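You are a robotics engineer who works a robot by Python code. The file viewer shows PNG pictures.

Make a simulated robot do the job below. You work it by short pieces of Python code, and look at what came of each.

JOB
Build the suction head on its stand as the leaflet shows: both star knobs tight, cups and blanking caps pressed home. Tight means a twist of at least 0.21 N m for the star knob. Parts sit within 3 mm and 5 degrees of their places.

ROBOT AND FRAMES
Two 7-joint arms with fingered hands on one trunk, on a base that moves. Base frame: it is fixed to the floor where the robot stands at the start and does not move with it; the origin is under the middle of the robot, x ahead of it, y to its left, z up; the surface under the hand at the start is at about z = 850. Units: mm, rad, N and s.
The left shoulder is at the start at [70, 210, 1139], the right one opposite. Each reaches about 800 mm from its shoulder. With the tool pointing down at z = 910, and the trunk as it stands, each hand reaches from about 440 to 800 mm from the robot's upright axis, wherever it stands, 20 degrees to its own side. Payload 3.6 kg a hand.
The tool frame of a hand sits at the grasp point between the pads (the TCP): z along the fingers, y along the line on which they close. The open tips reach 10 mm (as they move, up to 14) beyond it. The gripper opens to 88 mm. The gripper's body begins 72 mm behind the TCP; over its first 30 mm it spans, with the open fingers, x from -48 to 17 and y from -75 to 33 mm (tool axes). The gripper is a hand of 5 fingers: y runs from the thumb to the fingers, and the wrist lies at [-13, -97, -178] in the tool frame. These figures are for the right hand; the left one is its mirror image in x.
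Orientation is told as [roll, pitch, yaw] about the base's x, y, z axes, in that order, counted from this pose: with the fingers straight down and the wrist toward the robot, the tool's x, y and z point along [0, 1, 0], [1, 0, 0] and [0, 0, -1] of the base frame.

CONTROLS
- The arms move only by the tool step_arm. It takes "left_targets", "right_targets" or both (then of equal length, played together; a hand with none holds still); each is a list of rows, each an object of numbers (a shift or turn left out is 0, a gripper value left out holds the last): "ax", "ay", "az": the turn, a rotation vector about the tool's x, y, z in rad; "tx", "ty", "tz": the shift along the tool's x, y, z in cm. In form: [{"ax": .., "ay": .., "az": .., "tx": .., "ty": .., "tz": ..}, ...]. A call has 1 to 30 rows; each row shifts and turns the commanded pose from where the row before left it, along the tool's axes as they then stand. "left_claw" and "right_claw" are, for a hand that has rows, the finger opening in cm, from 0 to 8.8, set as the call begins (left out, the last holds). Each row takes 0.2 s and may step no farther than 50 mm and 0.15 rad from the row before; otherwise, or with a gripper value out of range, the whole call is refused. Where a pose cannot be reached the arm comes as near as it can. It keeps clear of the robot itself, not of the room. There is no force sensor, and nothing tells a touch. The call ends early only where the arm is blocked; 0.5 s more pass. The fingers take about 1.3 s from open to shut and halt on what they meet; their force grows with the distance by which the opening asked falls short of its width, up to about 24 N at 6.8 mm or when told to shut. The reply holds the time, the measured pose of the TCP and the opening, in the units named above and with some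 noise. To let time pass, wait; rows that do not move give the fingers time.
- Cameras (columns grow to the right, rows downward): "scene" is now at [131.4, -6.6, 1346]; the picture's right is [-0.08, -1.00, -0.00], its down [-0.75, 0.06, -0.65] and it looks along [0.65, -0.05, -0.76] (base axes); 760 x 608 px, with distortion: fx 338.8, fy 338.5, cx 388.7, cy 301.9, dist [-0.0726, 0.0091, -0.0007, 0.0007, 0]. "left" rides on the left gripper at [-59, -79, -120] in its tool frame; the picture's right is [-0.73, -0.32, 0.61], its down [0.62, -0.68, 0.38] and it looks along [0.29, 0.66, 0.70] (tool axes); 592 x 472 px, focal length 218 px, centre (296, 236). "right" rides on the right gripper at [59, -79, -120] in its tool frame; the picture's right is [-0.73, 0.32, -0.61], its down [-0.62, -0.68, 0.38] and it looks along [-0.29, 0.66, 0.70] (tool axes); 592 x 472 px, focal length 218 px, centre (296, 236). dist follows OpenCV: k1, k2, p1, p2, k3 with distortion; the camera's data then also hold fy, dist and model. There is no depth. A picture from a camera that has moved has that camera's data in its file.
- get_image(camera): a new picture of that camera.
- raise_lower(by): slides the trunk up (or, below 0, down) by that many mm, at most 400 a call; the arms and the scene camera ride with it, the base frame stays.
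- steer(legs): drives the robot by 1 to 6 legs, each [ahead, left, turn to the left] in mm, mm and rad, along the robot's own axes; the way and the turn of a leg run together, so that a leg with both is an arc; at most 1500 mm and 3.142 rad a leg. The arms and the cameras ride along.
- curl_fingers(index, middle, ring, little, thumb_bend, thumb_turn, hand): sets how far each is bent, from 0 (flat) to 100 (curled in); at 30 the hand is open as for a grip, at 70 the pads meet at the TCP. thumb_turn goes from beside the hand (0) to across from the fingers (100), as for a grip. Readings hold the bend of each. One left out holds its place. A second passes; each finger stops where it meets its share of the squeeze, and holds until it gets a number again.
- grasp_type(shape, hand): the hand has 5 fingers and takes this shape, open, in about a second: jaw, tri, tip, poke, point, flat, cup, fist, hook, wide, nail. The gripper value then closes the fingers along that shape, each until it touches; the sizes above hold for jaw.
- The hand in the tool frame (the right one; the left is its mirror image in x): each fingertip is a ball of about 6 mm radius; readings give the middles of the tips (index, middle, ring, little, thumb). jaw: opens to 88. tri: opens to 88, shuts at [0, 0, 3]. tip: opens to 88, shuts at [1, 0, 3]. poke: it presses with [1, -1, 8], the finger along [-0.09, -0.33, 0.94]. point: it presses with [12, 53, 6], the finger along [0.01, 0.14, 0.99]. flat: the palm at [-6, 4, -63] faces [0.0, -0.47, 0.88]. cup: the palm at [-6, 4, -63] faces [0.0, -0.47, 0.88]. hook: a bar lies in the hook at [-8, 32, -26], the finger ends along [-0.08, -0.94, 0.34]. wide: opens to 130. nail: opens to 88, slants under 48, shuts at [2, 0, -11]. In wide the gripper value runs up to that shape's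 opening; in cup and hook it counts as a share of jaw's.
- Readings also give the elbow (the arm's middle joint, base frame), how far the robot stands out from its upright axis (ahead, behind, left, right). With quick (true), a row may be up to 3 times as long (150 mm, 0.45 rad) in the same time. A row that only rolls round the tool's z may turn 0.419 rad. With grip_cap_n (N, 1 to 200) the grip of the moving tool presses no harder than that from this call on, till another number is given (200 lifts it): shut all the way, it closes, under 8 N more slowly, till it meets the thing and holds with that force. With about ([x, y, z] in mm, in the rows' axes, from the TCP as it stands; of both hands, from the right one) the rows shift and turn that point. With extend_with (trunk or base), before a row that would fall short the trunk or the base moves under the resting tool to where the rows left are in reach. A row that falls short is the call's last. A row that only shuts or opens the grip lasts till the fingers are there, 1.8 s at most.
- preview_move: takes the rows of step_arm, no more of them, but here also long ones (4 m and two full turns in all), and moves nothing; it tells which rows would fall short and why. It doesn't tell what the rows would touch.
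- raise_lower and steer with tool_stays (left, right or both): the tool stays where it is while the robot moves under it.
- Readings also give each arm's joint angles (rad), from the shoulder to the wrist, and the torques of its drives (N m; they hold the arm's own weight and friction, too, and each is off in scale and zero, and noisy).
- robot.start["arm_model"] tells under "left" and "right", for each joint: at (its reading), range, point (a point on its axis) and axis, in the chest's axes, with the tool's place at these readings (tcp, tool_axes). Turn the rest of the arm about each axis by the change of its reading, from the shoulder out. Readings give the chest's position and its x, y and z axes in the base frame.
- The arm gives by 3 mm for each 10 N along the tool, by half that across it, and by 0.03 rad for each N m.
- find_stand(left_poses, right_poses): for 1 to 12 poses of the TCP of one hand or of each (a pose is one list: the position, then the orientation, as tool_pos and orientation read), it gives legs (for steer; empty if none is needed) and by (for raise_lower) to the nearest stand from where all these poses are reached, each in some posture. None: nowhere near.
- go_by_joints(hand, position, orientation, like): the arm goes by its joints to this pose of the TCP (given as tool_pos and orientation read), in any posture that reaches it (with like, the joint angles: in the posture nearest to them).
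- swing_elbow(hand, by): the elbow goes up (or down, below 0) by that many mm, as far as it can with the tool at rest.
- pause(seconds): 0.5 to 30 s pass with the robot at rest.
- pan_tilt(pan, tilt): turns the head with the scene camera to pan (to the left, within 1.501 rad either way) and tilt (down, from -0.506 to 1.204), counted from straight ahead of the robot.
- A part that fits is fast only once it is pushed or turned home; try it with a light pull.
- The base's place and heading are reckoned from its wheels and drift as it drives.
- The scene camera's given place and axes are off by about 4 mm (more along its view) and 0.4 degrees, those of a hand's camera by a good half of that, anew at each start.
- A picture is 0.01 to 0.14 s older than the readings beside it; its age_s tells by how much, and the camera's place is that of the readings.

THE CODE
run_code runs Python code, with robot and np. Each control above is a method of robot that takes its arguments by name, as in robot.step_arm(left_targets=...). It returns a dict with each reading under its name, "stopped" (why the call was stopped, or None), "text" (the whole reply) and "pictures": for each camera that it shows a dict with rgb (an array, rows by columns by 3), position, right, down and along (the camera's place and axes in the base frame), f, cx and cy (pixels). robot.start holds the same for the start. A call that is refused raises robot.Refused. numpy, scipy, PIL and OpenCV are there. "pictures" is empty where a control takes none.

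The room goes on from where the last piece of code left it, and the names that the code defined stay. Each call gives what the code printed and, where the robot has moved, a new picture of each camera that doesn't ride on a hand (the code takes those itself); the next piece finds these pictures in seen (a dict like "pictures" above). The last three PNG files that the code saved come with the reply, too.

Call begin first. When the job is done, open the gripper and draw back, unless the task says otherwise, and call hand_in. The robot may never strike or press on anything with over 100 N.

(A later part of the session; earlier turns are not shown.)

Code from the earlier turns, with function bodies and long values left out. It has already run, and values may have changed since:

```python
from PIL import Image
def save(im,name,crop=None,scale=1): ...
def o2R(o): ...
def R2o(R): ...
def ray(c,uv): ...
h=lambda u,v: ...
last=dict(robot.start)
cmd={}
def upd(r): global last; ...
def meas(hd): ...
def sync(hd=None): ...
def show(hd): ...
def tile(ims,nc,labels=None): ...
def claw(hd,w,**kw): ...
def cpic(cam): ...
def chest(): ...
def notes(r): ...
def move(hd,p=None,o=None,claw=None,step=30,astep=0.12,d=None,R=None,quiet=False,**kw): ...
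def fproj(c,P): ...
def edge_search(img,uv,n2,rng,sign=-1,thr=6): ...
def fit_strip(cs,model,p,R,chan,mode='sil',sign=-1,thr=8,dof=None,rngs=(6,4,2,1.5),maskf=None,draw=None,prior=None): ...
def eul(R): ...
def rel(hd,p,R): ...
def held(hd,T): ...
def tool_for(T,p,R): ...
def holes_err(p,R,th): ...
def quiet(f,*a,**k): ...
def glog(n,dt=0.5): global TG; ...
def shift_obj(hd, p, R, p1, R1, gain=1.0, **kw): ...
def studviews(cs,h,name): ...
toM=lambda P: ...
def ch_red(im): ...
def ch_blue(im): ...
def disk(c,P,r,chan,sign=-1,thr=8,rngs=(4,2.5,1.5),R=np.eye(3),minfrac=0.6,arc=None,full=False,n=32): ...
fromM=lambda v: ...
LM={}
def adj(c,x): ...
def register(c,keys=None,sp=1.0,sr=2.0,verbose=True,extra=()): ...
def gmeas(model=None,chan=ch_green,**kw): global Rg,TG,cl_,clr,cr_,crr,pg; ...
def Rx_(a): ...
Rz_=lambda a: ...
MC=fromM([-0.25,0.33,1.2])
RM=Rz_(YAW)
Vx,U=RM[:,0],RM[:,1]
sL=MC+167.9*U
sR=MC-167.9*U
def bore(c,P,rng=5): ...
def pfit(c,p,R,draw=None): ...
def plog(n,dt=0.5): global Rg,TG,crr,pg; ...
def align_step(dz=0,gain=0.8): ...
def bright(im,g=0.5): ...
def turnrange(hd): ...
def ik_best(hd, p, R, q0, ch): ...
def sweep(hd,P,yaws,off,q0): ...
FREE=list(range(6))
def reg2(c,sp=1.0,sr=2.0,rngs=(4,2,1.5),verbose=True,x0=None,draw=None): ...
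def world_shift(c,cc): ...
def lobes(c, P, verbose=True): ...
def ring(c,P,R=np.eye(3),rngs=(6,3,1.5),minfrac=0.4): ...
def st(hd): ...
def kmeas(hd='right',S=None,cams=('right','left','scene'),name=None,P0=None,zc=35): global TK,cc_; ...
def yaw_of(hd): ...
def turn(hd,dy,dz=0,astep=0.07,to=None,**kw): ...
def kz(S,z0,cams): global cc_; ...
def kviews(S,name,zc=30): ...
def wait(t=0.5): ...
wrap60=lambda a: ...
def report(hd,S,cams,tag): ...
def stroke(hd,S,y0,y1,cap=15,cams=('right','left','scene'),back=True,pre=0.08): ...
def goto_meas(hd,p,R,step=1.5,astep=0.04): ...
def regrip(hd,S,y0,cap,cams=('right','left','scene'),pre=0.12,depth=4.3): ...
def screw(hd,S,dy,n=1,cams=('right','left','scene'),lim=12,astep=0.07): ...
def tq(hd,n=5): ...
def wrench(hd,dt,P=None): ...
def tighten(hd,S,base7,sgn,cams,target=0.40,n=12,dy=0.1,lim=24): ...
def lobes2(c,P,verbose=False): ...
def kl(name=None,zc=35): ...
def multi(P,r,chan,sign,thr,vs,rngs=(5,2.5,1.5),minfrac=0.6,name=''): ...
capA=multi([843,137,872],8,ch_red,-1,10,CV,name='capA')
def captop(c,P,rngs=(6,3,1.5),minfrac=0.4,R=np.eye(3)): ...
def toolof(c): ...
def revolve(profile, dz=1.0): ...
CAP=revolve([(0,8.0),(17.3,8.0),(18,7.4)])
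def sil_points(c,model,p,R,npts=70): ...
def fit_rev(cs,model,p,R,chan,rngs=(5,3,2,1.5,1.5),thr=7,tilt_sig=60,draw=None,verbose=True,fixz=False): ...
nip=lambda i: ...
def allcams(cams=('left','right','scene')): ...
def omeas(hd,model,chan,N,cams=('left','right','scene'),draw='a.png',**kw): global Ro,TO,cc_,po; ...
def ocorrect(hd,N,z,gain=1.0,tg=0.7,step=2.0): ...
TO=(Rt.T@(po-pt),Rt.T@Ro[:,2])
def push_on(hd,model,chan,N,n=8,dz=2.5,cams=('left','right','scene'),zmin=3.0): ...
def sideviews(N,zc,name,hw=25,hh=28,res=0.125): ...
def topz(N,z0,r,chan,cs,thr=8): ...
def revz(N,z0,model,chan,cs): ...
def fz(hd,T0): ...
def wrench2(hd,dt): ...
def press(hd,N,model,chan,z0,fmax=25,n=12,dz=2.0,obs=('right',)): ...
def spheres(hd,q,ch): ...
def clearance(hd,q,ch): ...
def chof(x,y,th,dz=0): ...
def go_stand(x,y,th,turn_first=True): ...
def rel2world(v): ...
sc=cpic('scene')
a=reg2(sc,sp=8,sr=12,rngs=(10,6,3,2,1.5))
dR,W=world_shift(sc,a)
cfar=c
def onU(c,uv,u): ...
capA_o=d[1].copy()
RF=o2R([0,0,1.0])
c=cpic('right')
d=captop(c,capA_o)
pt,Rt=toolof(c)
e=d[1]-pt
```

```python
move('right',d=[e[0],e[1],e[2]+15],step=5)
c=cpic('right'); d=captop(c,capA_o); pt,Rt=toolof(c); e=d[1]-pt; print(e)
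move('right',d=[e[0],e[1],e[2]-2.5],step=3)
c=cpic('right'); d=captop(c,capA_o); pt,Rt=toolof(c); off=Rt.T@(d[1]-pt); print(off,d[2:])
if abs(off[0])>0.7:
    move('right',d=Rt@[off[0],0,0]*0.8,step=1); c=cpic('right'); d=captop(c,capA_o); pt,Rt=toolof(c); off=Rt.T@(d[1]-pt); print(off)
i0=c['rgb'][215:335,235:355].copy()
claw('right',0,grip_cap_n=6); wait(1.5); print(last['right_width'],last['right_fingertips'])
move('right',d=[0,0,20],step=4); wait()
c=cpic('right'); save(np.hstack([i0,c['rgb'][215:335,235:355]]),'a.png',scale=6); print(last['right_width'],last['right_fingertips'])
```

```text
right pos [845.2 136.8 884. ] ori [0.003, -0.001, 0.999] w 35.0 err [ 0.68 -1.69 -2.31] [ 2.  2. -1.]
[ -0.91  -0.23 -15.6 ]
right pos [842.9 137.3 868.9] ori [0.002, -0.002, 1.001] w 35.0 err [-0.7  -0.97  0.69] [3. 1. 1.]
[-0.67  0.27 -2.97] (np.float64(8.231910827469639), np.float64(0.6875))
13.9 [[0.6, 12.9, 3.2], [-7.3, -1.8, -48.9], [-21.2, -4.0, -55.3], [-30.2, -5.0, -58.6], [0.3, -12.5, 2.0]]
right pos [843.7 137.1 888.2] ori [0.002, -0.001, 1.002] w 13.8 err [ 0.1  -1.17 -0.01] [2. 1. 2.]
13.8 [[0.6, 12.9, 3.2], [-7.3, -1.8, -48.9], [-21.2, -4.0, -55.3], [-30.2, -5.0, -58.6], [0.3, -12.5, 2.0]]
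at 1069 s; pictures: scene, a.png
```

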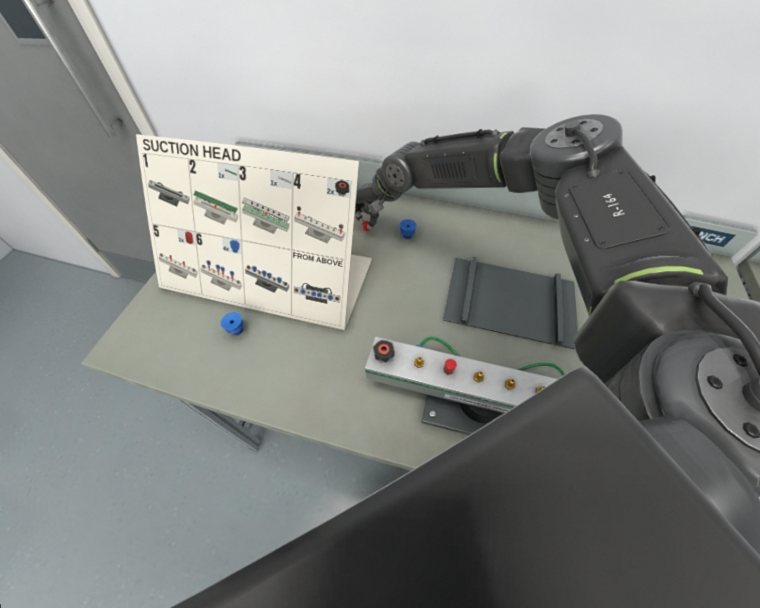

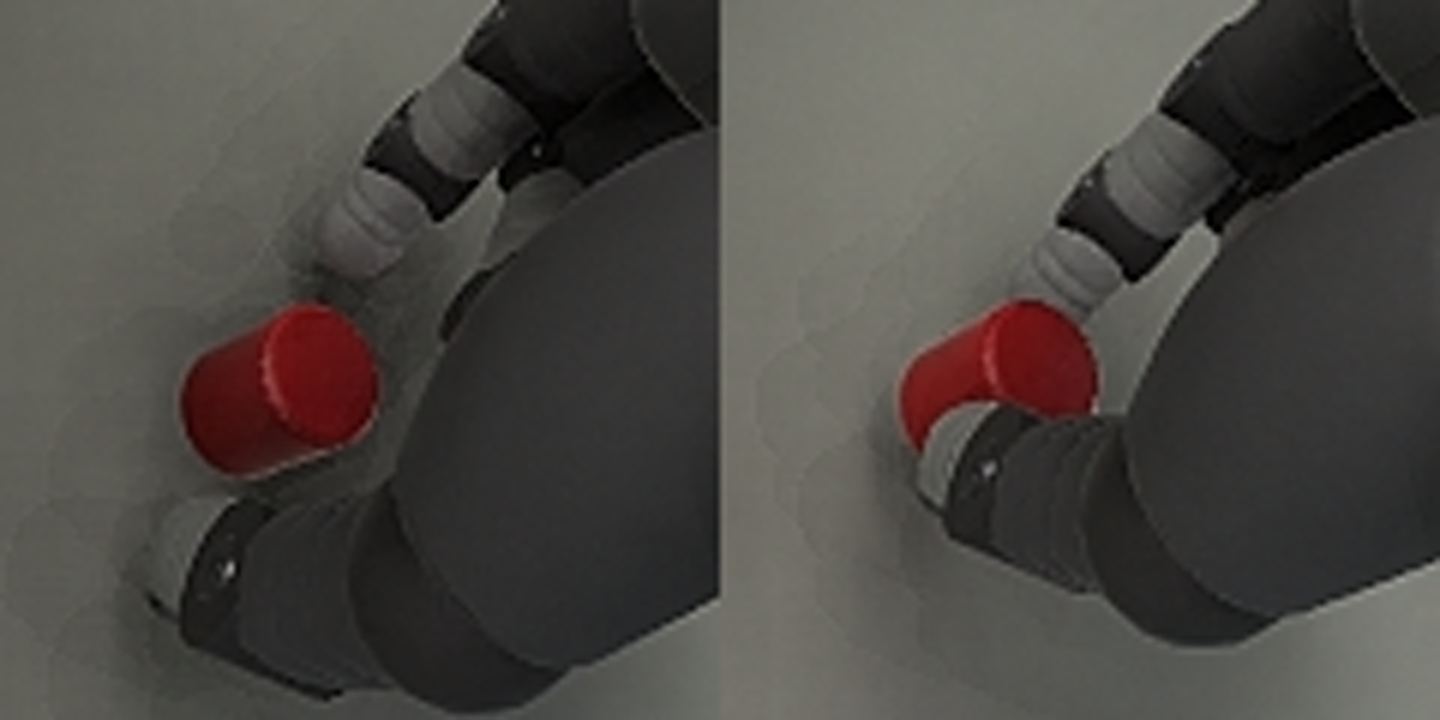

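```python
move('right',d=[0,0,36],step=6)
move('right',[830,10,935],step=10); print(clearance('right',last['right_joint angles'],chest()))
move('right',[770,0,1120],step=15); st('right')
go_stand(-45,-70,0,turn_first=False)
upd(robot.pan_tilt(pan=-0.075,tilt=0.9))
print(last['right_tool_pos'],last['right_orientation'],last['left_tool_pos'],last['right_fingertips'])
sc=cpic('scene'); a=reg2(sc,sp=8,sr=12,rngs=(10,6,3,2,1.5)); dR,W=world_shift(sc,a); print(eul(dR),W(MC)-MC)
```

```text
right pos [845.  137.  924.9] ori [0.003, -0.002, 1.002] w 13.8 err [ 1.4  -1.27  0.69] [3. 1. 2.]
right pos [829.7   5.9 934. ] ori [0.004, -0.001, 1.0] w 14.7 err [-0.3 -4.1 -1. ] [3. 3. 0.]
(126, 'cam')
right pos [ 769.5   -2.4 1118.8] ori [0.002, -0.003, 1.0] w 14.8 err [-0.5 -2.4 -1.2] [4. 0. 0.]
  q [2.098, 1.332, -1.922, 1.827, 1.655, -1.052, 0.126] chest z 1215.0 turn [1.396, -1.047]
[] [-39.5, -69.7, -0.012] chest [-37.2, -70.9, 1214.4]
[475.9, -420.3, 1118.1] [0.002, -0.002, 0.371] [410.5, 177.9, 1179.9] [[-0.4, 11.9, 3.1], [-7.3, -1.8, -48.9], [-21.2, -4.0, -55.3], [-30.2, -5.0, -58.6], [0.3, -12.5, 2.0]]
 reg scene edges 199 0.14 ['sFL', 'sFR', 'kRs', 'kLs', 'n0', 'n2', 'n3', 'n4', 'n5'] [0.4 0.2 0.3 0.4 0.4 0.5 0.5 0.2 0.4] [ 3.69  0.61  2.76 -8.77 -0.42 -3.91]
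[ 1.3 -8.9 -3.3] [ 0.53 -1.24  0.6 ]
at 1082 s; pictures: scene
```

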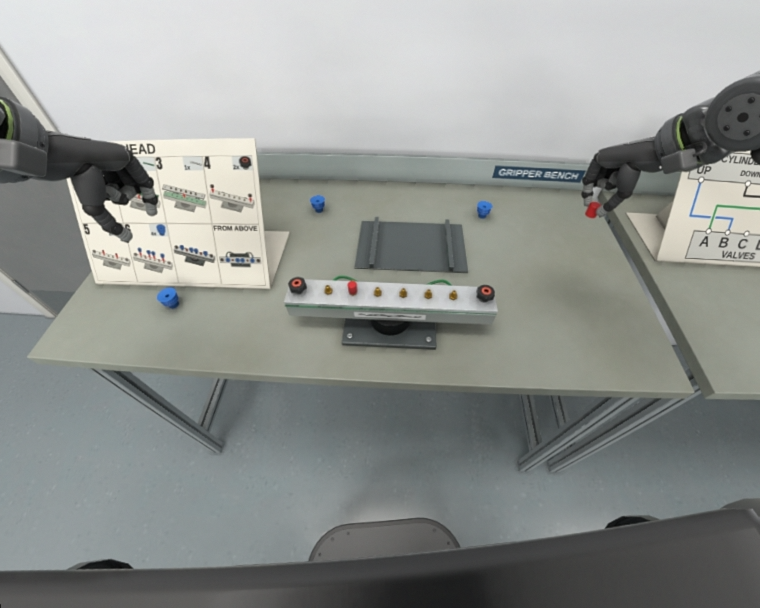

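```python
show('right');show('left'); print(TO, CAP[[0,-1]], nip(4), LM.keys())
```

```text
right pos [ 475.9 -420.3 1118.1] ori [0.002, -0.002, 0.371] w 14.8 err [ 0.1 -0.2 -0.1] [1. 0. 0.]
left pos [ 410.5  177.9 1179.9] ori [0.0, -0.003, -0.31] w 30.7 err [-0.2 -0.2  0.1] [0. 0. 0.]
(array([ 0.32,  0.82, 10.32]), array([ 0.19,  0.15, -0.97])) [[ 0.   8. ]
 [18.   7.4]] [ 467.5  -183.36  939.3 ] dict_keys(['sFL', 'sFR', 'sBL', 'sBR', 'cA', 'cB', 'kRs', 'kLs'])
at 1082 s; pictures: none, as the robot has not moved
```

```python
print(toM(sL),toM(sR),[toM(nip(i)) for i in range(6)])
print(last['right_fingertips'], last['right_joint angles'] if 'right_joint angles' in last else [k for k in last.keys()])
N=nip(4)
move('right',[N[0],N[1],1060],step=20)
move('left',[440,30,1130],step=20); turn('left',-0.9-R2o(cmd['left'][1])[2]); move('left',[440,30,1030],step=12)
cc_={k:cpic(k) for k in ['left','right','scene']}
Image.fromarray(tile([cc_['left']['rgb'],cc_['right']['rgb']],2)).save('a.png')
```

```text
[  0.  167.9   0. ] [  -0.  -167.9    0. ] [array([  0.75, 113.16,  10.9 ]), array([ 0.67, 68.16, 10.9 ]), array([ 0.58, 23.21, 10.9 ]), array([  0.49, -22.69,  10.9 ]), array([  0.41, -67.64,  10.9 ]), array([   0.32, -112.64,   10.9 ])]
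[[-0.4, 11.9, 3.1], [-7.3, -1.8, -48.9], [-21.2, -4.0, -55.3], [-30.2, -5.0, -58.6], [0.3, -12.5, 2.0]] [2.098, 1.332, -1.923, 1.826, 1.655, -1.051, 0.126]
right pos [ 468.2 -181.7 1060.7] ori [0.001, -0.002, 0.371] w 14.8 err [0.7  1.66 0.7 ] [0. 0. 0.]
left pos [ 439.5   31.8 1130.3] ori [0.0, -0.003, -0.31] w 30.7 err [-0.5  1.8  0.3] [0. 0. 0.]
left pos [ 440.    31.3 1131.1] ori [0.001, -0.001, -0.899] w 30.7 err [0.  1.3 1.1] [2. 0. 1.]
left pos [ 440.2   31.6 1030.2] ori [0.001, -0.001, -0.899] w 30.7 err [0.2 1.6 0.2] [2. 0. 1.]
at 1093 s; pictures: scene, a.png
```

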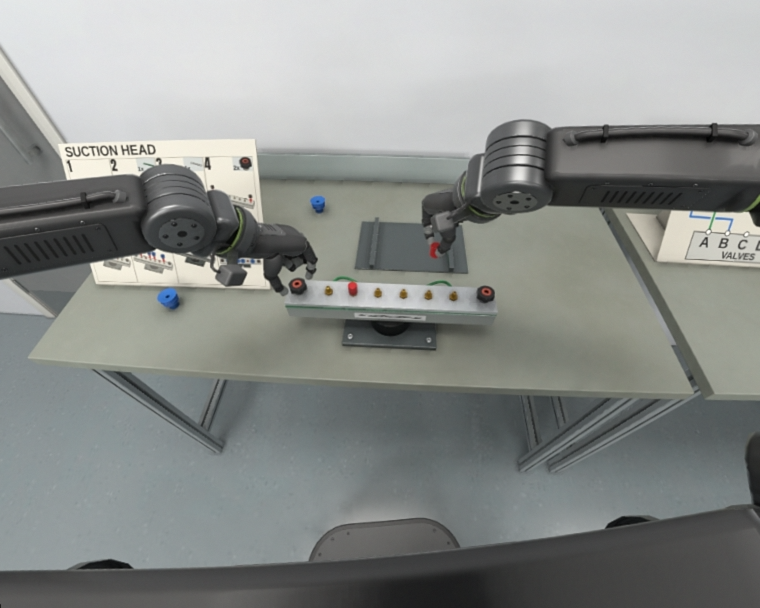

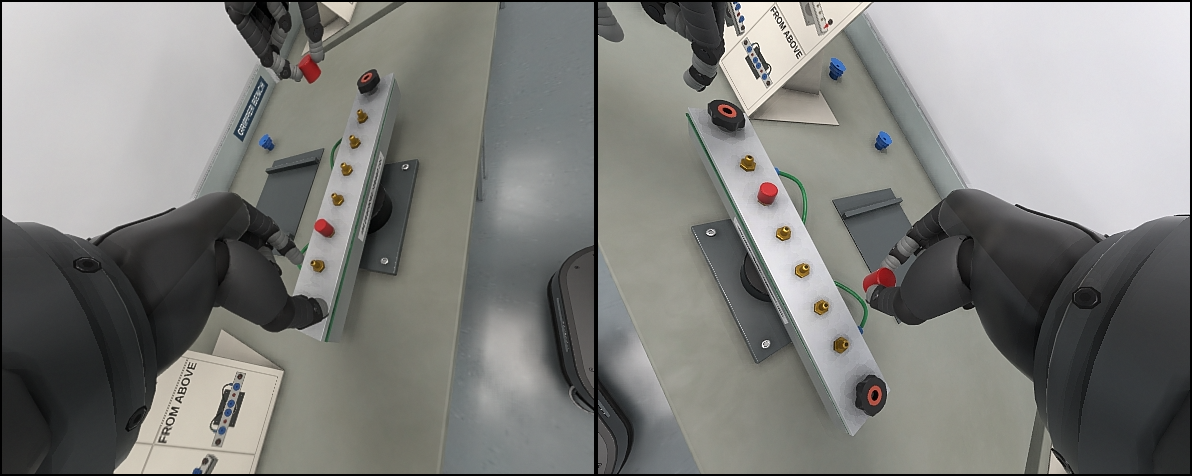

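```python
move('left',[445,-40,1010],step=10)
move('right',[N[0],N[1],N[2]+15+35],step=6); wait()
c0=reg2(cpic('scene'),sp=8,sr=12,rngs=(10,6,3,2,1.5))
for k in ['left','right']: reg2(cpic(k),sp=1.5)
TO=(np.array([0,0,15.]),np.array([0,0,-1.]))
e=omeas('right',CAP,ch_red,N,cams=('left','right'))
```

```text
left pos [ 445.4  -38.  1009.3] ori [0.001, 0.002, -0.898] w 30.7 err [ 0.4  2.  -0.7] [5. 2. 2.]
right pos [ 466.3 -183.1  990.8] ori [0.002, -0.002, 0.371] w 14.8 err [-1.2   0.26  1.5 ] [1. 0. 0.]
 reg scene edges 175 0.23 ['sFL', 'sFR', 'kRs', 'n2', 'n3', 'n4', 'n5'] [0.3 0.1 0.5 0.5 0.6 0.1 0.6] [  7.05  -2.74   5.12 -15.51  -4.93  -4.52]
 reg left edges 172 0.13 ['sFL', 'sFR', 'kRs', 'kLs', 'n2', 'n3', 'n4', 'n5'] [0.1 0.1 0.1 0.4 0.2 0.4 0.1 0.3] [-1.39  0.33  0.64 -4.84 -0.81 -2.8 ]
 reg right edges 178 0.11 ['sFL', 'sFR', 'kRs', 'kLs', 'n0', 'n2', 'n3', 'n4', 'n5'] [0.2 0.3 0.4 0.1 0.9 0.3 0.4 0.1 0.2] [-0.76  0.44  1.58  1.34 -0.14 -3.16]
  part [-0.41  0.66 35.91] tilt [45.  2.] in tool [-0.47  0.22 14.87] tq [13.02, 0.28, 6.08, -0.8, -0.33, 0.27, -0.09]
at 1099 s; pictures: scene, a.png
```

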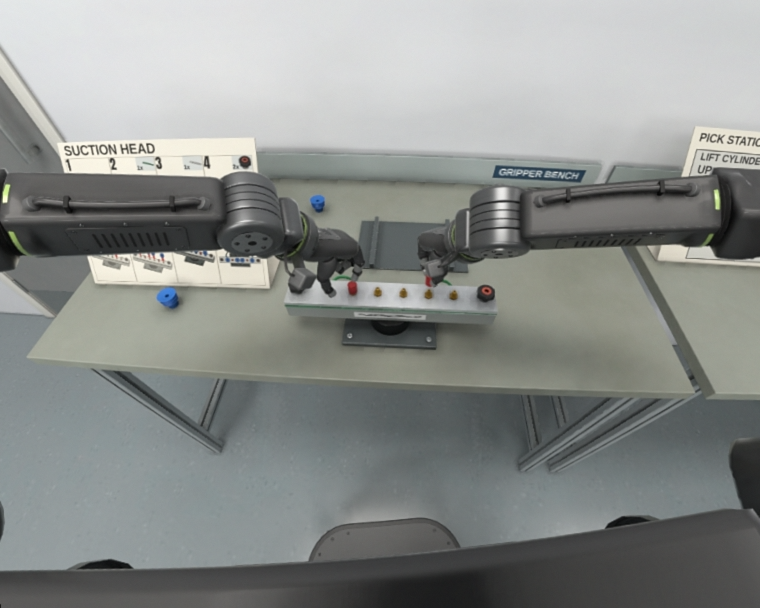

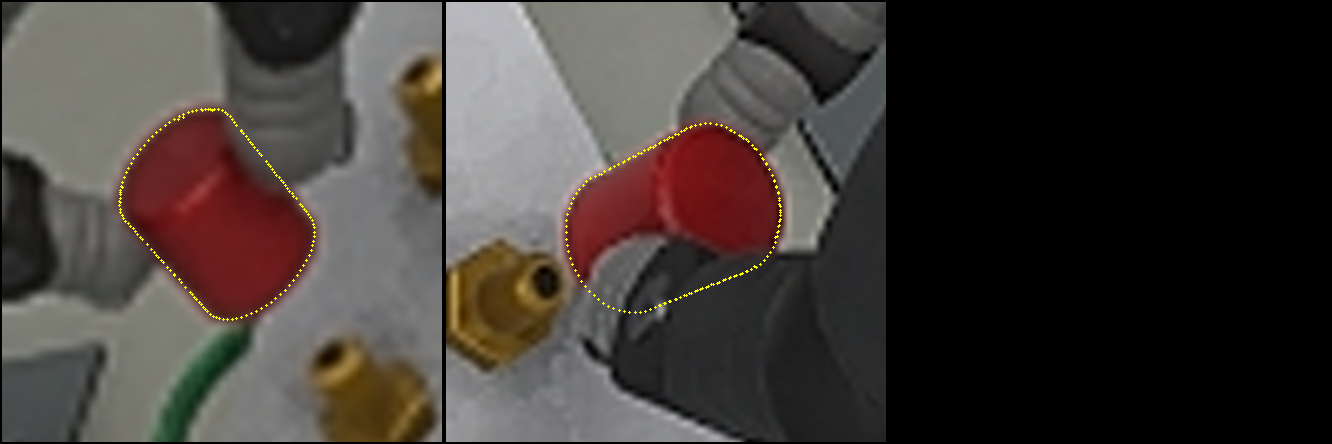

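```python
LR=('left','right')
ocorrect('right',N,25); wait(); e=omeas('right',CAP,ch_red,N,cams=LR)
ocorrect('right',N,20,gain=0.8); wait(); e=omeas('right',CAP,ch_red,N,cams=LR)
sideviews(N,20,'b.png')
```

```text
part [ 0.07 -0.56 25.5 ] tilt [14. -1.] in tool [-0.54  0.34 14.91] tq [12.74, 0.36, 6.07, -0.48, -0.32, 0.24, -0.05]
  part [-0.41  0.01 20.07] tilt [13.  7.] in tool [-0.58  0.17 14.82] tq [12.42, -0.34, 5.98, -0.4, -0.34, 0.19, -0.05]
at 1102 s; pictures: scene, a.png, b.png
```

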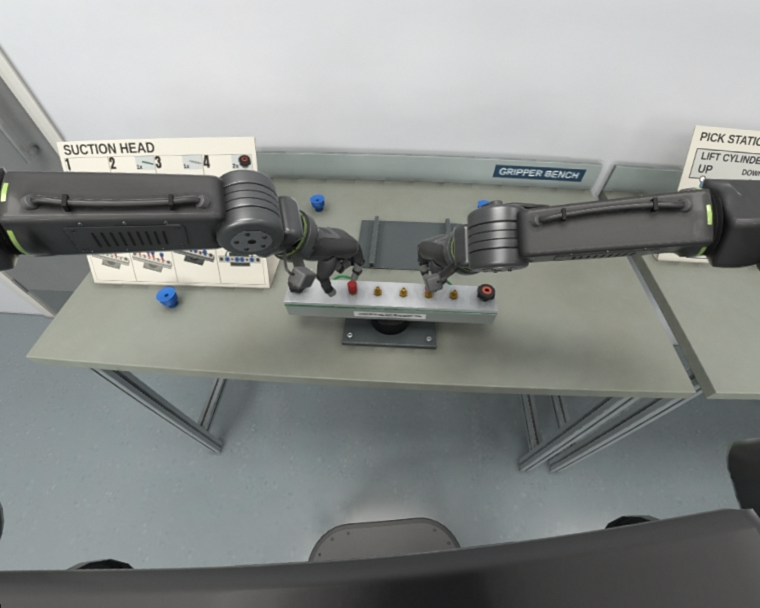

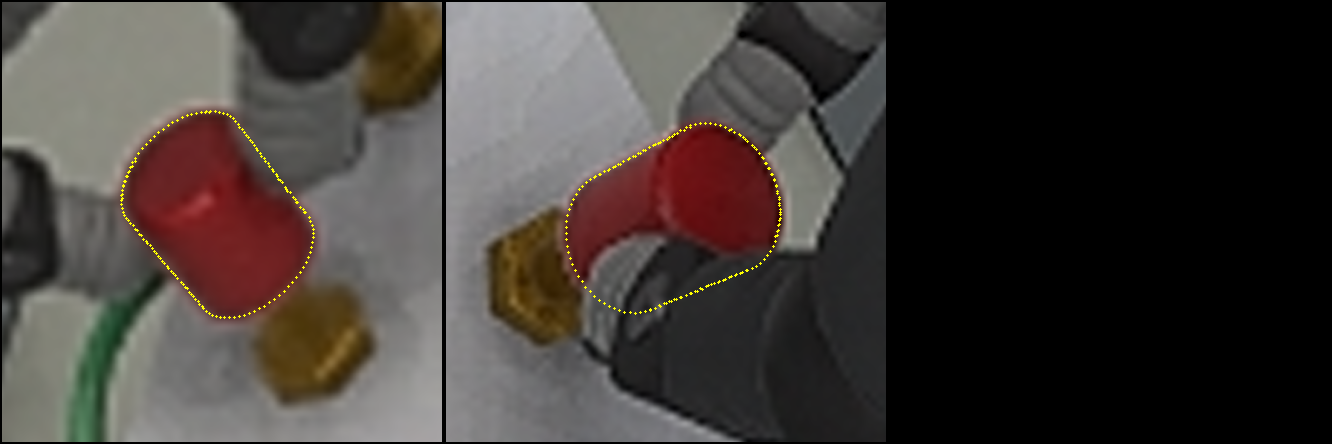

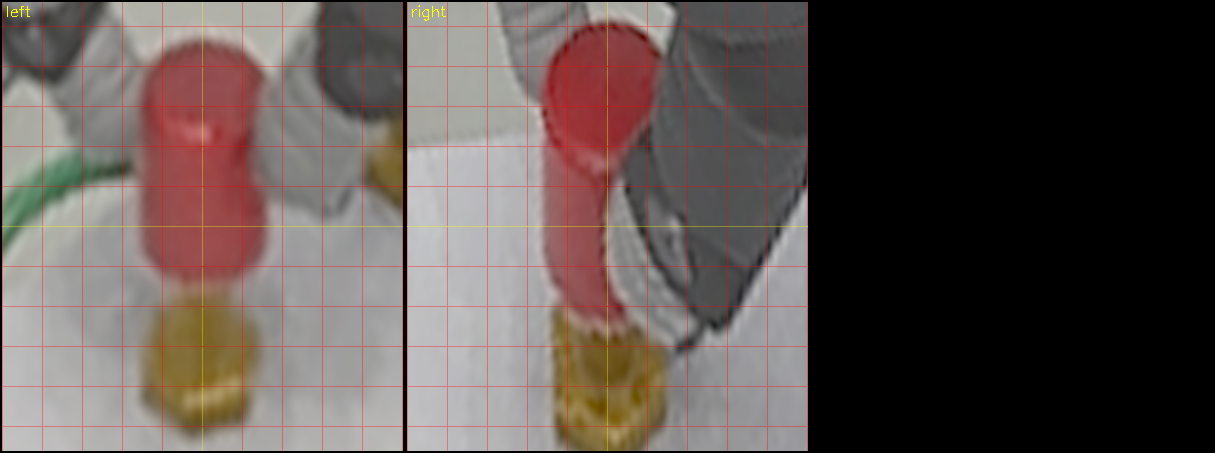

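```python
if 4 in FREE: FREE.remove(4)
e=push_on('right',CAP,ch_red,N,n=5,dz=2.5,cams=LR,zmin=9.5)
sideviews(N,15,'b.png')
```

```text
part [-0.09 -0.19 17.71] tilt [20.  9.] in tool [-0.57  0.13 14.83] tq [12.16, -0.32, 6.01, -0.52, -0.4, 0.27, -0.05]
  part [ 0.01  0.06 14.8 ] tilt [44.  7.] in tool [-0.57  0.09 15.14] tq [12.09, -0.32, 5.99, -0.65, -0.42, 0.23, 0.0]
  part [-0.37  0.38 13.3 ] tilt [58. -8.] in tool [ 0.04 -0.24 14.69] tq [12.09, 0.03, 5.94, -0.5, -0.41, 0.31, -0.02]
  part [-0.1   0.3  10.38] tilt [ 64. -14.] in tool [ 0.45 -0.29 14.45] tq [12.14, -0.23, 6.1, -0.46, -0.38, 0.28, -0.02]
  part [0.02 0.12 7.44] tilt [65. 31.] in tool [-0.17 -0.15 15.14] tq [12.37, -0.34, 6.47, -0.12, -0.41, 0.24, -0.01]
at 1107 s; pictures: scene, a.png, b.png
```

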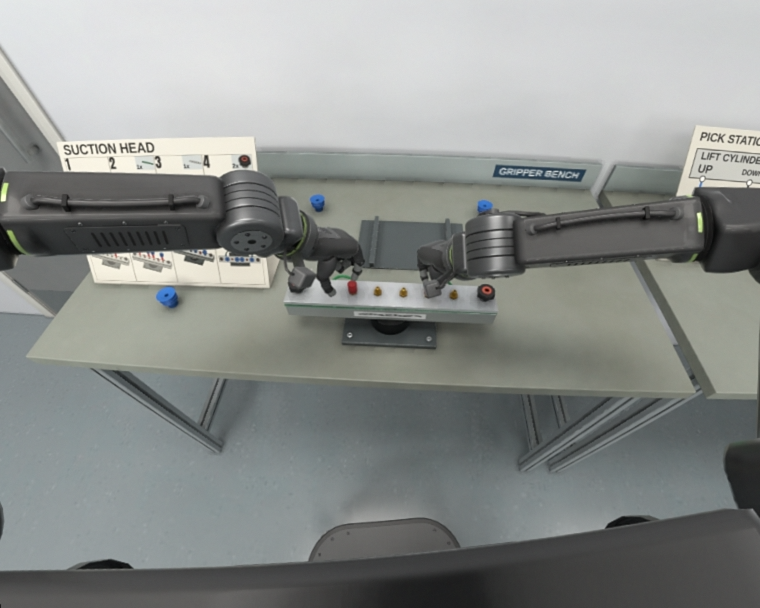

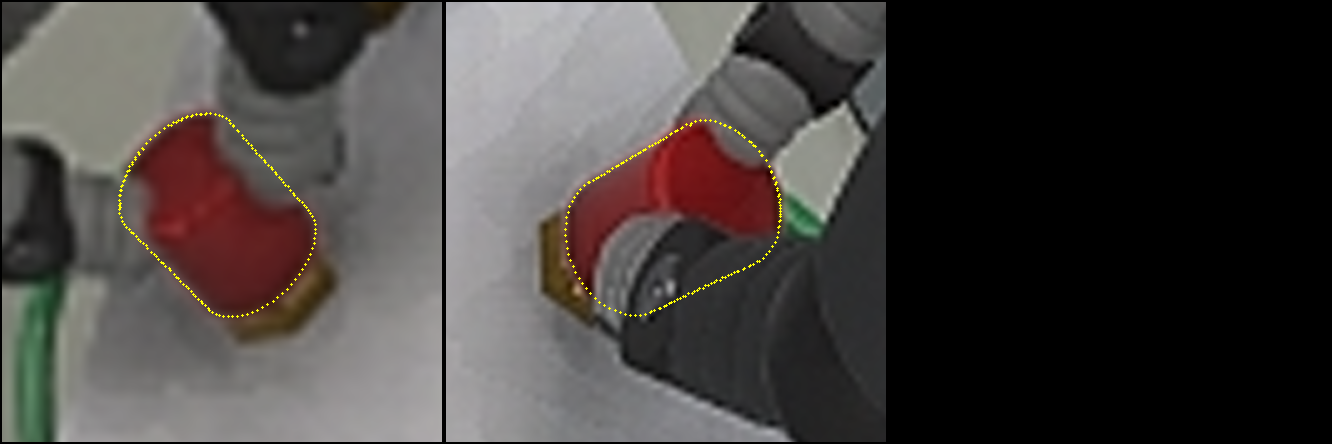

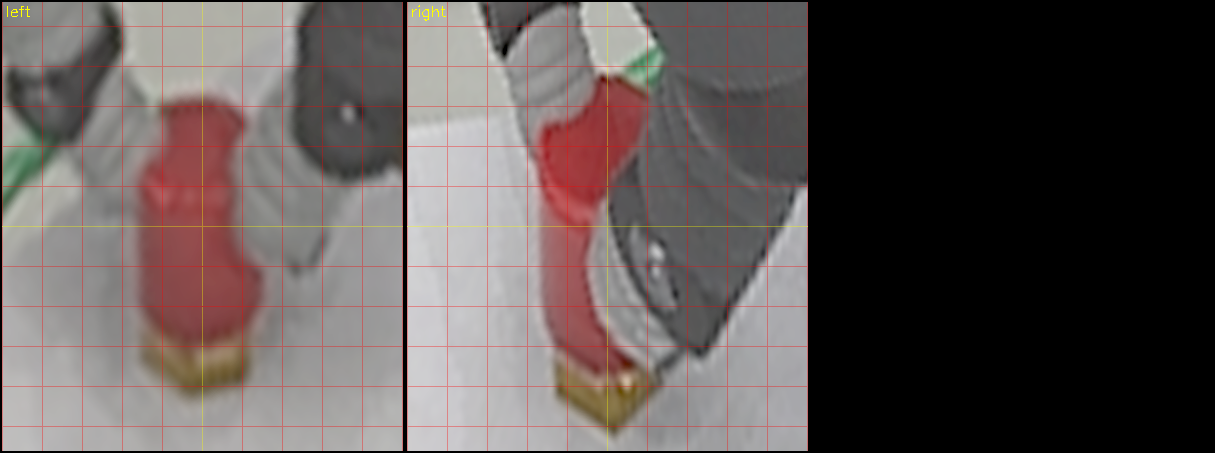

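```python
print(last['right_fingertips'],last['right_opening'] if 'right_opening' in last else '')
claw('right',32); wait()
sync('right'); move('right',d=[0,0,35],step=4); wait()
cc_=allcams(LR)
po,Ro=fit_rev(list(cc_.values()),CAP,N+[0,0,6],np.eye(3),ch_red,draw='a.png'); print((po-N)@RM,Ro[:,2]@RM*1000)
sideviews(N,15,'b.png')
```

```text
[[0.6, 9.6, 1.7], [-7.3, -1.8, -48.9], [-21.1, -2.9, -55.3], [-29.0, -4.7, -59.9], [1.1, -10.1, 1.6]] 
right pos [ 469.8 -183.2  997.2] ori [-0.013, -0.036, 0.37] w 31.0 err [ 0.4 -0.6  1. ] [-1.  4.  2.]
  rev n [('left', 68), ('right', 70)] inl 0.8
[-0.64 -0.04  6.12] [ 67.2   -4.74 997.73]
at 1111 s; pictures: scene, a.png, b.png
```

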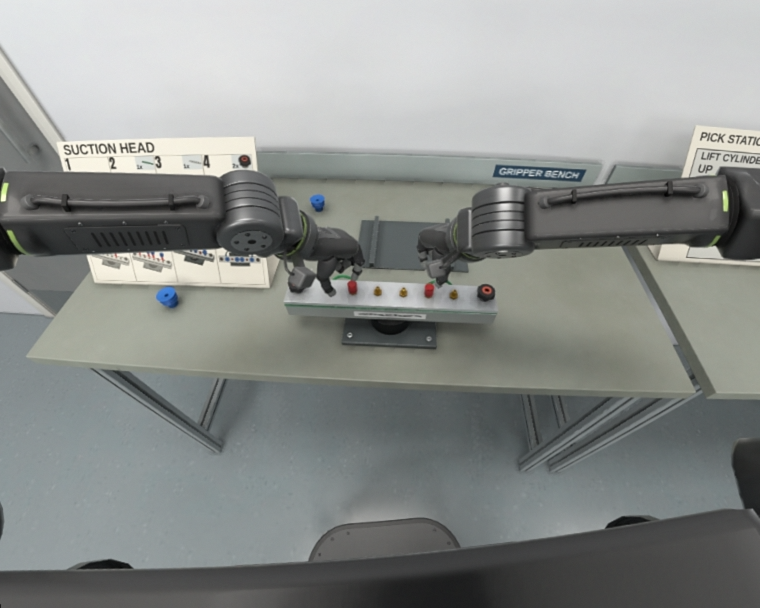

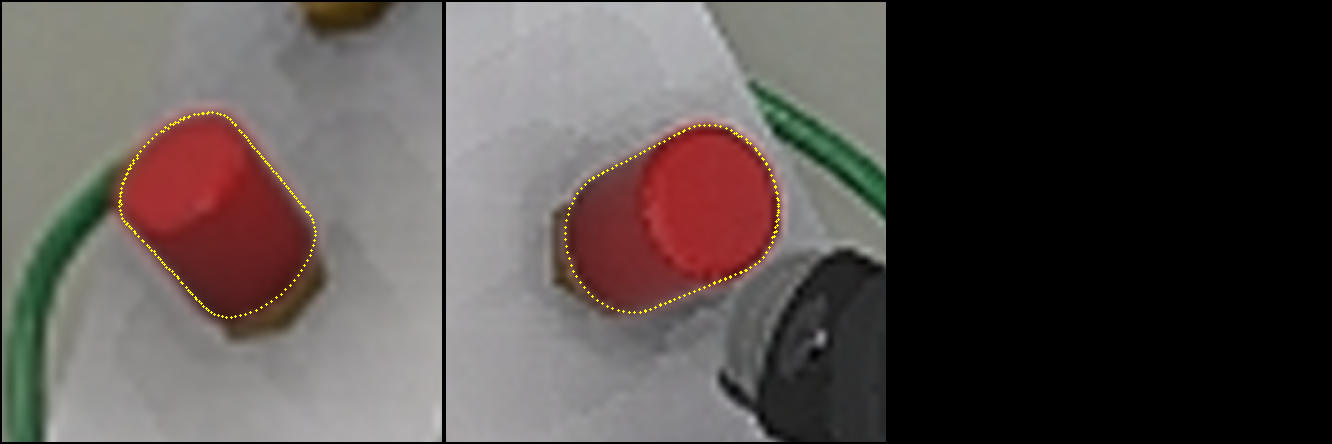

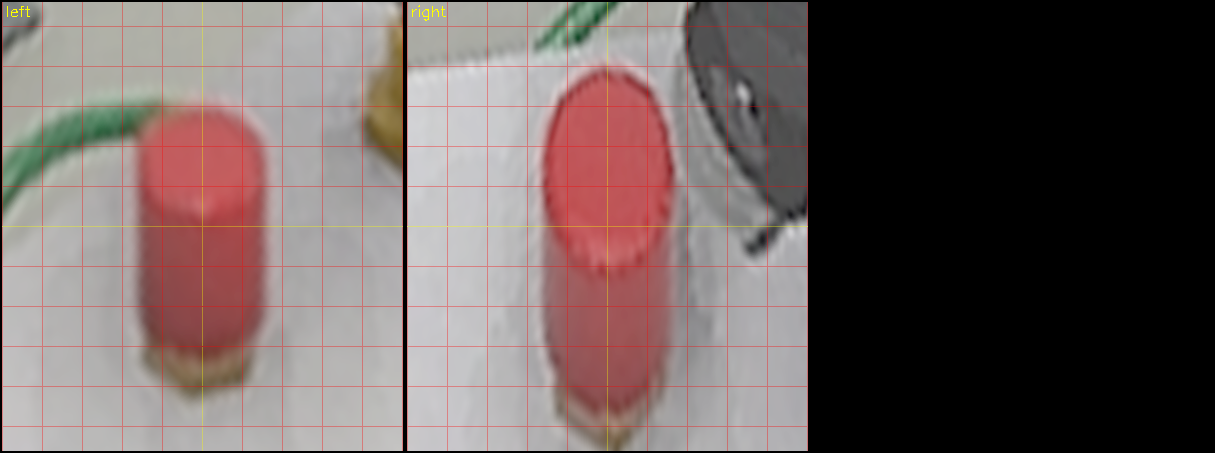

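```python
move('right',[N[0],N[1],N[2]+70],o=[0,0,0.37],step=6)
upd(robot.grasp_type(shape='poke',hand='right')); wait(); print(last['right_fingertips'])
def tip_over(hd,N,z,step=4,n=2):
    for i in range(n):
        c=reg2(cpic(hd),sp=1.5,verbose=False); pt,Rt=toolof(c); T=pt+Rt@np.array(last[hd+'_fingertips'][0])
        d=N+[0,0,z]-T; print('tip',(T-N)@RM)
        move(hd,d=d,step=step,quiet=True); wait()
    c=reg2(cpic(hd),sp=1.5,verbose=False); pt,Rt=toolof(c); T=pt+Rt@np.array(last[hd+'_fingertips'][0]); print('tip',(T-N)@RM)
tip_over('right',N,36)
cc_=allcams(LR); sideviews(N,25,'b.png')
```

```text
right pos [ 467.2 -183.5 1010.1] ori [-0.005, 0.001, 0.369] w 31.0 err [-0.3  -0.14  0.8 ] [-5. -1. -1.]
[[2.2, 0.8, 2.8], [-8.0, -3.0, -39.3], [-21.0, -6.0, -45.5], [-32.7, -7.3, -52.4], [6.1, -1.6, -34.2]]
tip [-3.07  1.42 67.96]
tip [ 0.42 -0.02 35.57]
tip [-0.38 -0.29 35.98]
at 1118 s; pictures: scene, b.png
```

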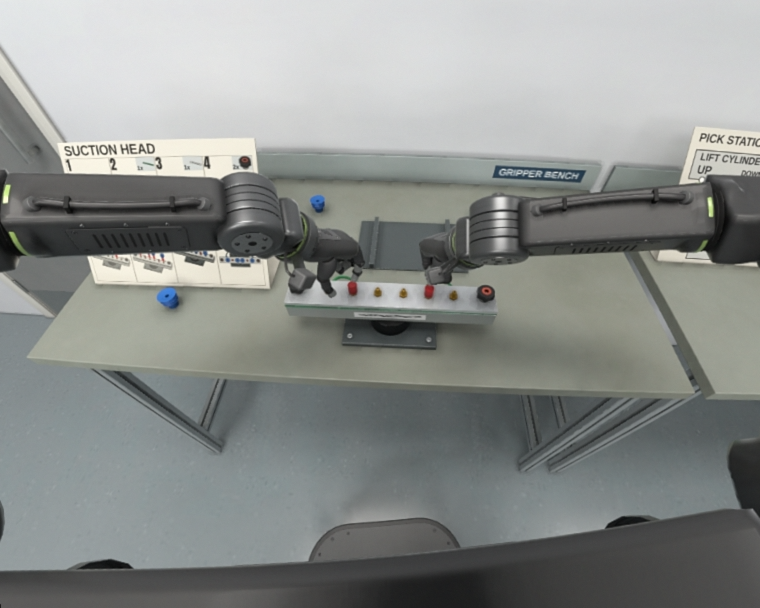

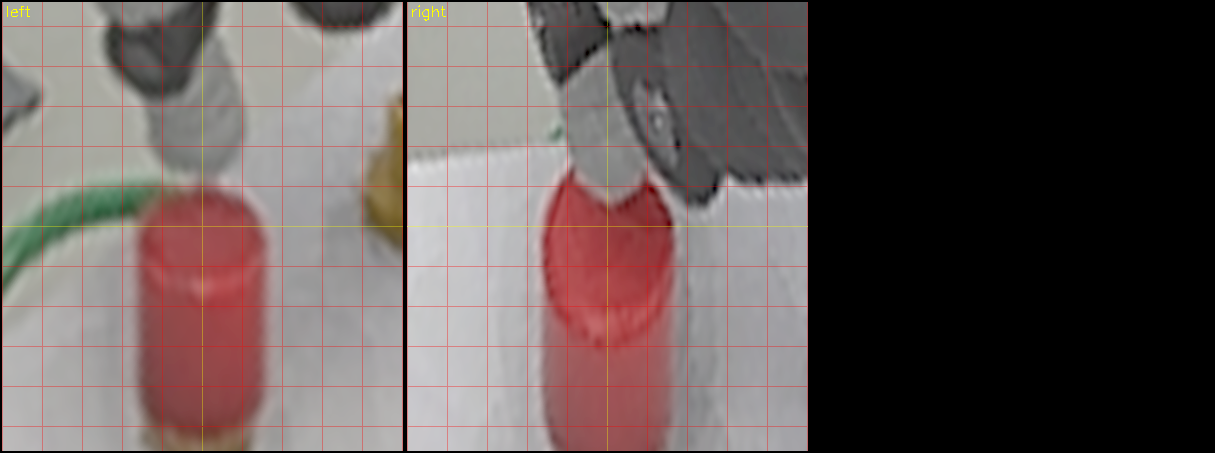

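```python
move('right',d=[0,0,-3],step=1,quiet=True)
cs=press('right',N,CAP,ch_red,5.5,fmax=22,obs=('left',))
cc_=allcams(LR); sideviews(N,20,'b.png')
```

```text
0 F [ 0.02 -0.03  0.23] tool z 33.7 {'left': (5.36, 3.19)} tip [2.2, 0.8, 2.8]
1 F [0.02 0.09 0.27] tool z 32.2 {'left': (6.3, 3.97)} tip [2.6, -1.5, 1.6]
2 F [ 0.8   0.16 -2.75] tool z 31.3 {'left': (6.47, 4.02)} tip [2.6, -1.5, 1.6]
3 F [-0.57  0.06 -8.23] tool z 31.2 {'left': (5.76, 3.54)} tip [2.4, -0.2, 2.4]
4 F [  1.39   1.69 -12.85] tool z 31.1 {'left': (6.39, 4.29)} tip [1.9, -0.3, 1.9]
5 F [  0.23   1.8  -16.28] tool z 30.6 {'left': (6.64, 5.05)} tip [1.7, -0.9, 2.1]
6 F [  1.53   2.79 -20.5 ] tool z 30.8 {'left': (6.31, 5.46)} tip [1.7, -0.9, 2.1]
7 F [  2.21   3.14 -24.46] tool z 30.8 {'left': (5.62, 4.4)} tip [1.8, -1.1, 2.2]
at 1135 s; pictures: scene, b.png
```

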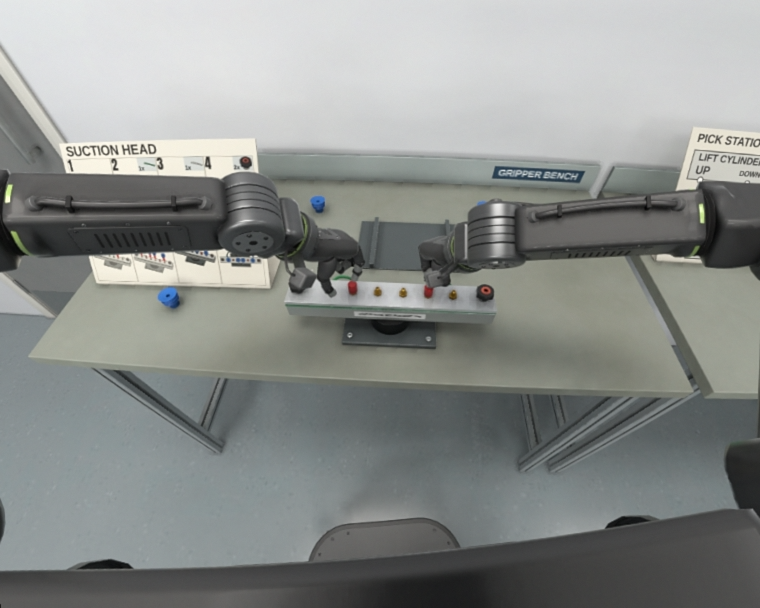

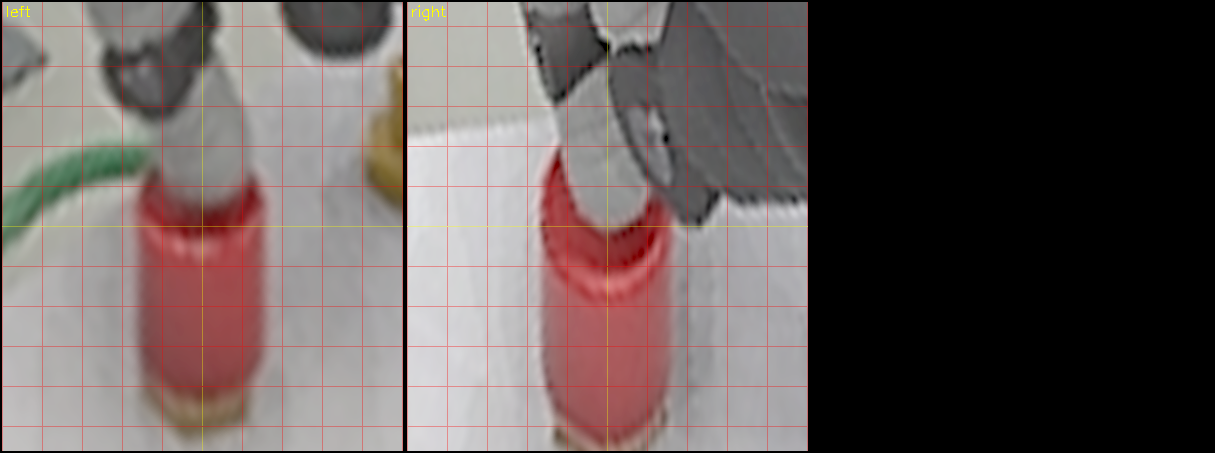

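```python
move('right',d=[0,0,20],step=2,quiet=True); sync('right'); move('right',[N[0],N[1]+15,N[2]+60],o=[0,0,0.37],step=5); wait()
cc_=allcams(LR)
for i in (4,1):
    Ni=nip(i); p_,R_=fit_rev(list(cc_.values()),CAP,Ni+[0,0,5.5],np.eye(3),ch_red,draw='a.png' if i==4 else None); print(i,(p_-Ni)@RM,R_[:,2]@RM*1000, revz(Ni,5.5,CAP,ch_red,cc_))
sideviews(N,15,'b.png')
```

```text
right pos [ 467.8 -169.2 1000. ] ori [-0.004, 0.001, 0.368] w 0.1 err [ 0.3  -0.84  0.7 ] [-4. -1. -2.]
  rev n [('left', 69), ('right', 70)] inl 0.79
4 [-0.67  0.14  6.12] [ 67.53 -19.9  997.52] {'left': (6.04, 4.88), 'right': (6.43, 4.59)}
  rev n [('left', 70), ('right', 68)] inl 0.81
1 [-0.38 -0.16  6.22] [ 29.26  10.61 999.52] {'left': (6.23, 5.31), 'right': (6.24, 5.37)}
at 1140 s; pictures: scene, a.png, b.png
```

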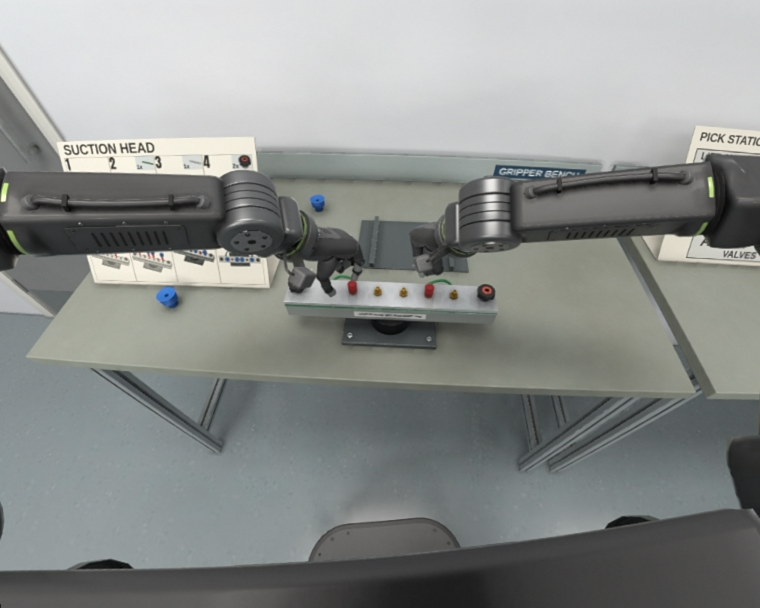

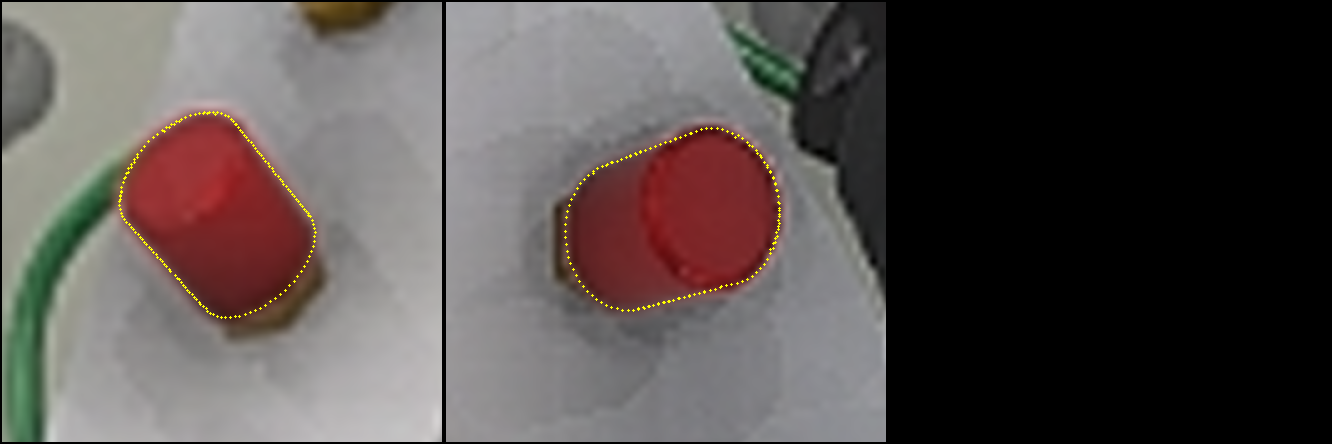

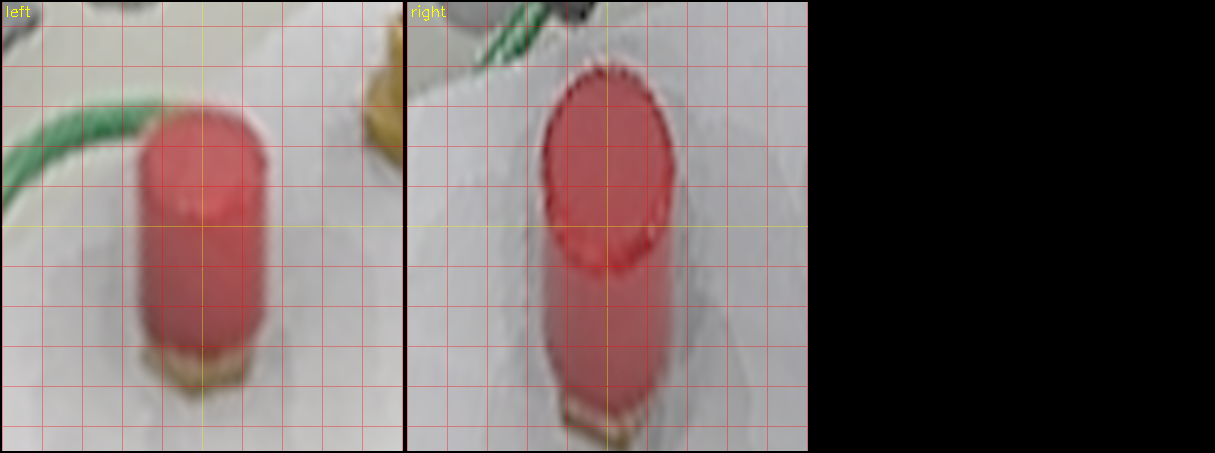

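```python
move('right',[N[0],N[1],N[2]+70],o=[0,0,0.37],step=5)
upd(robot.grasp_type(shape='tip',hand='right')); claw('right',32); wait()
def tool_to(hd,P,step=3,n=2):
    for i in range(n):
        c=reg2(cpic(hd),sp=1.5,verbose=False); pt,Rt=toolof(c); move(hd,d=np.array(P)-pt,step=step,quiet=True); wait()
    c=reg2(cpic(hd),sp=1.5,verbose=False); pt,Rt=toolof(c); print('tool-P',(pt-P)@RM)
tool_to('right',N+[0,0,38]); move('right',d=[0,0,-19],step=3); wait()
claw('right',0,grip_cap_n=4); wait(); print(last['right_fingertips'])
T0=tq('right',2).mean(0)
for i in range(5):
    move('right',d=[0,0,2],step=1,quiet=True); F_=fz('right',T0); cs=allcams(('left',))
    print(i,F_@RM,meas('right')[0][2]-N[2],revz(N,5.5,CAP,ch_red,cs),last['right_fingertips'][0])
cc_=allcams(LR); sideviews(N,15,'b.png')
```

```text
right pos [ 467.1 -183.  1010.5] ori [-0.004, 0.0, 0.368] w 0.1 err [-0.4   0.36  1.2 ] [-4. -1. -2.]
tool-P [ 0.61 -0.76  0.29]
right pos [ 468.6 -183.9  958.4] ori [-0.004, 0.001, 0.368] w 31.8 err [-0.67 -1.54  0.57] [-4. -1. -2.]
[[0.0, 11.7, 4.1], [-6.4, -2.8, -45.6], [-21.0, -5.1, -51.6], [-31.0, -5.1, -57.0], [0.3, -12.7, 2.0]]
0 [0.76 0.01 1.71] 19.899999999999977 {'left': (5.82, 4.96)} [0.0, 11.7, 4.1]
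1 [-0.14 -0.04  3.8 ] 22.09999999999991 {'left': (5.85, 3.8)} [0.0, 11.7, 4.1]
2 [-0.41 -0.04  3.79] 23.299999999999955 {'left': (5.82, 4.3)} [0.0, 11.7, 4.1]
3 [1.26 0.51 2.65] 25.999999999999886 {'left': (5.71, 4.09)} [0.0, 11.7, 4.1]
4 [ 0.36  0.39 -3.95] 30.499999999999886 {'left': (1.86, 3.75)} [1.1, 7.4, 3.3]
at 1162 s; pictures: scene, b.png
```

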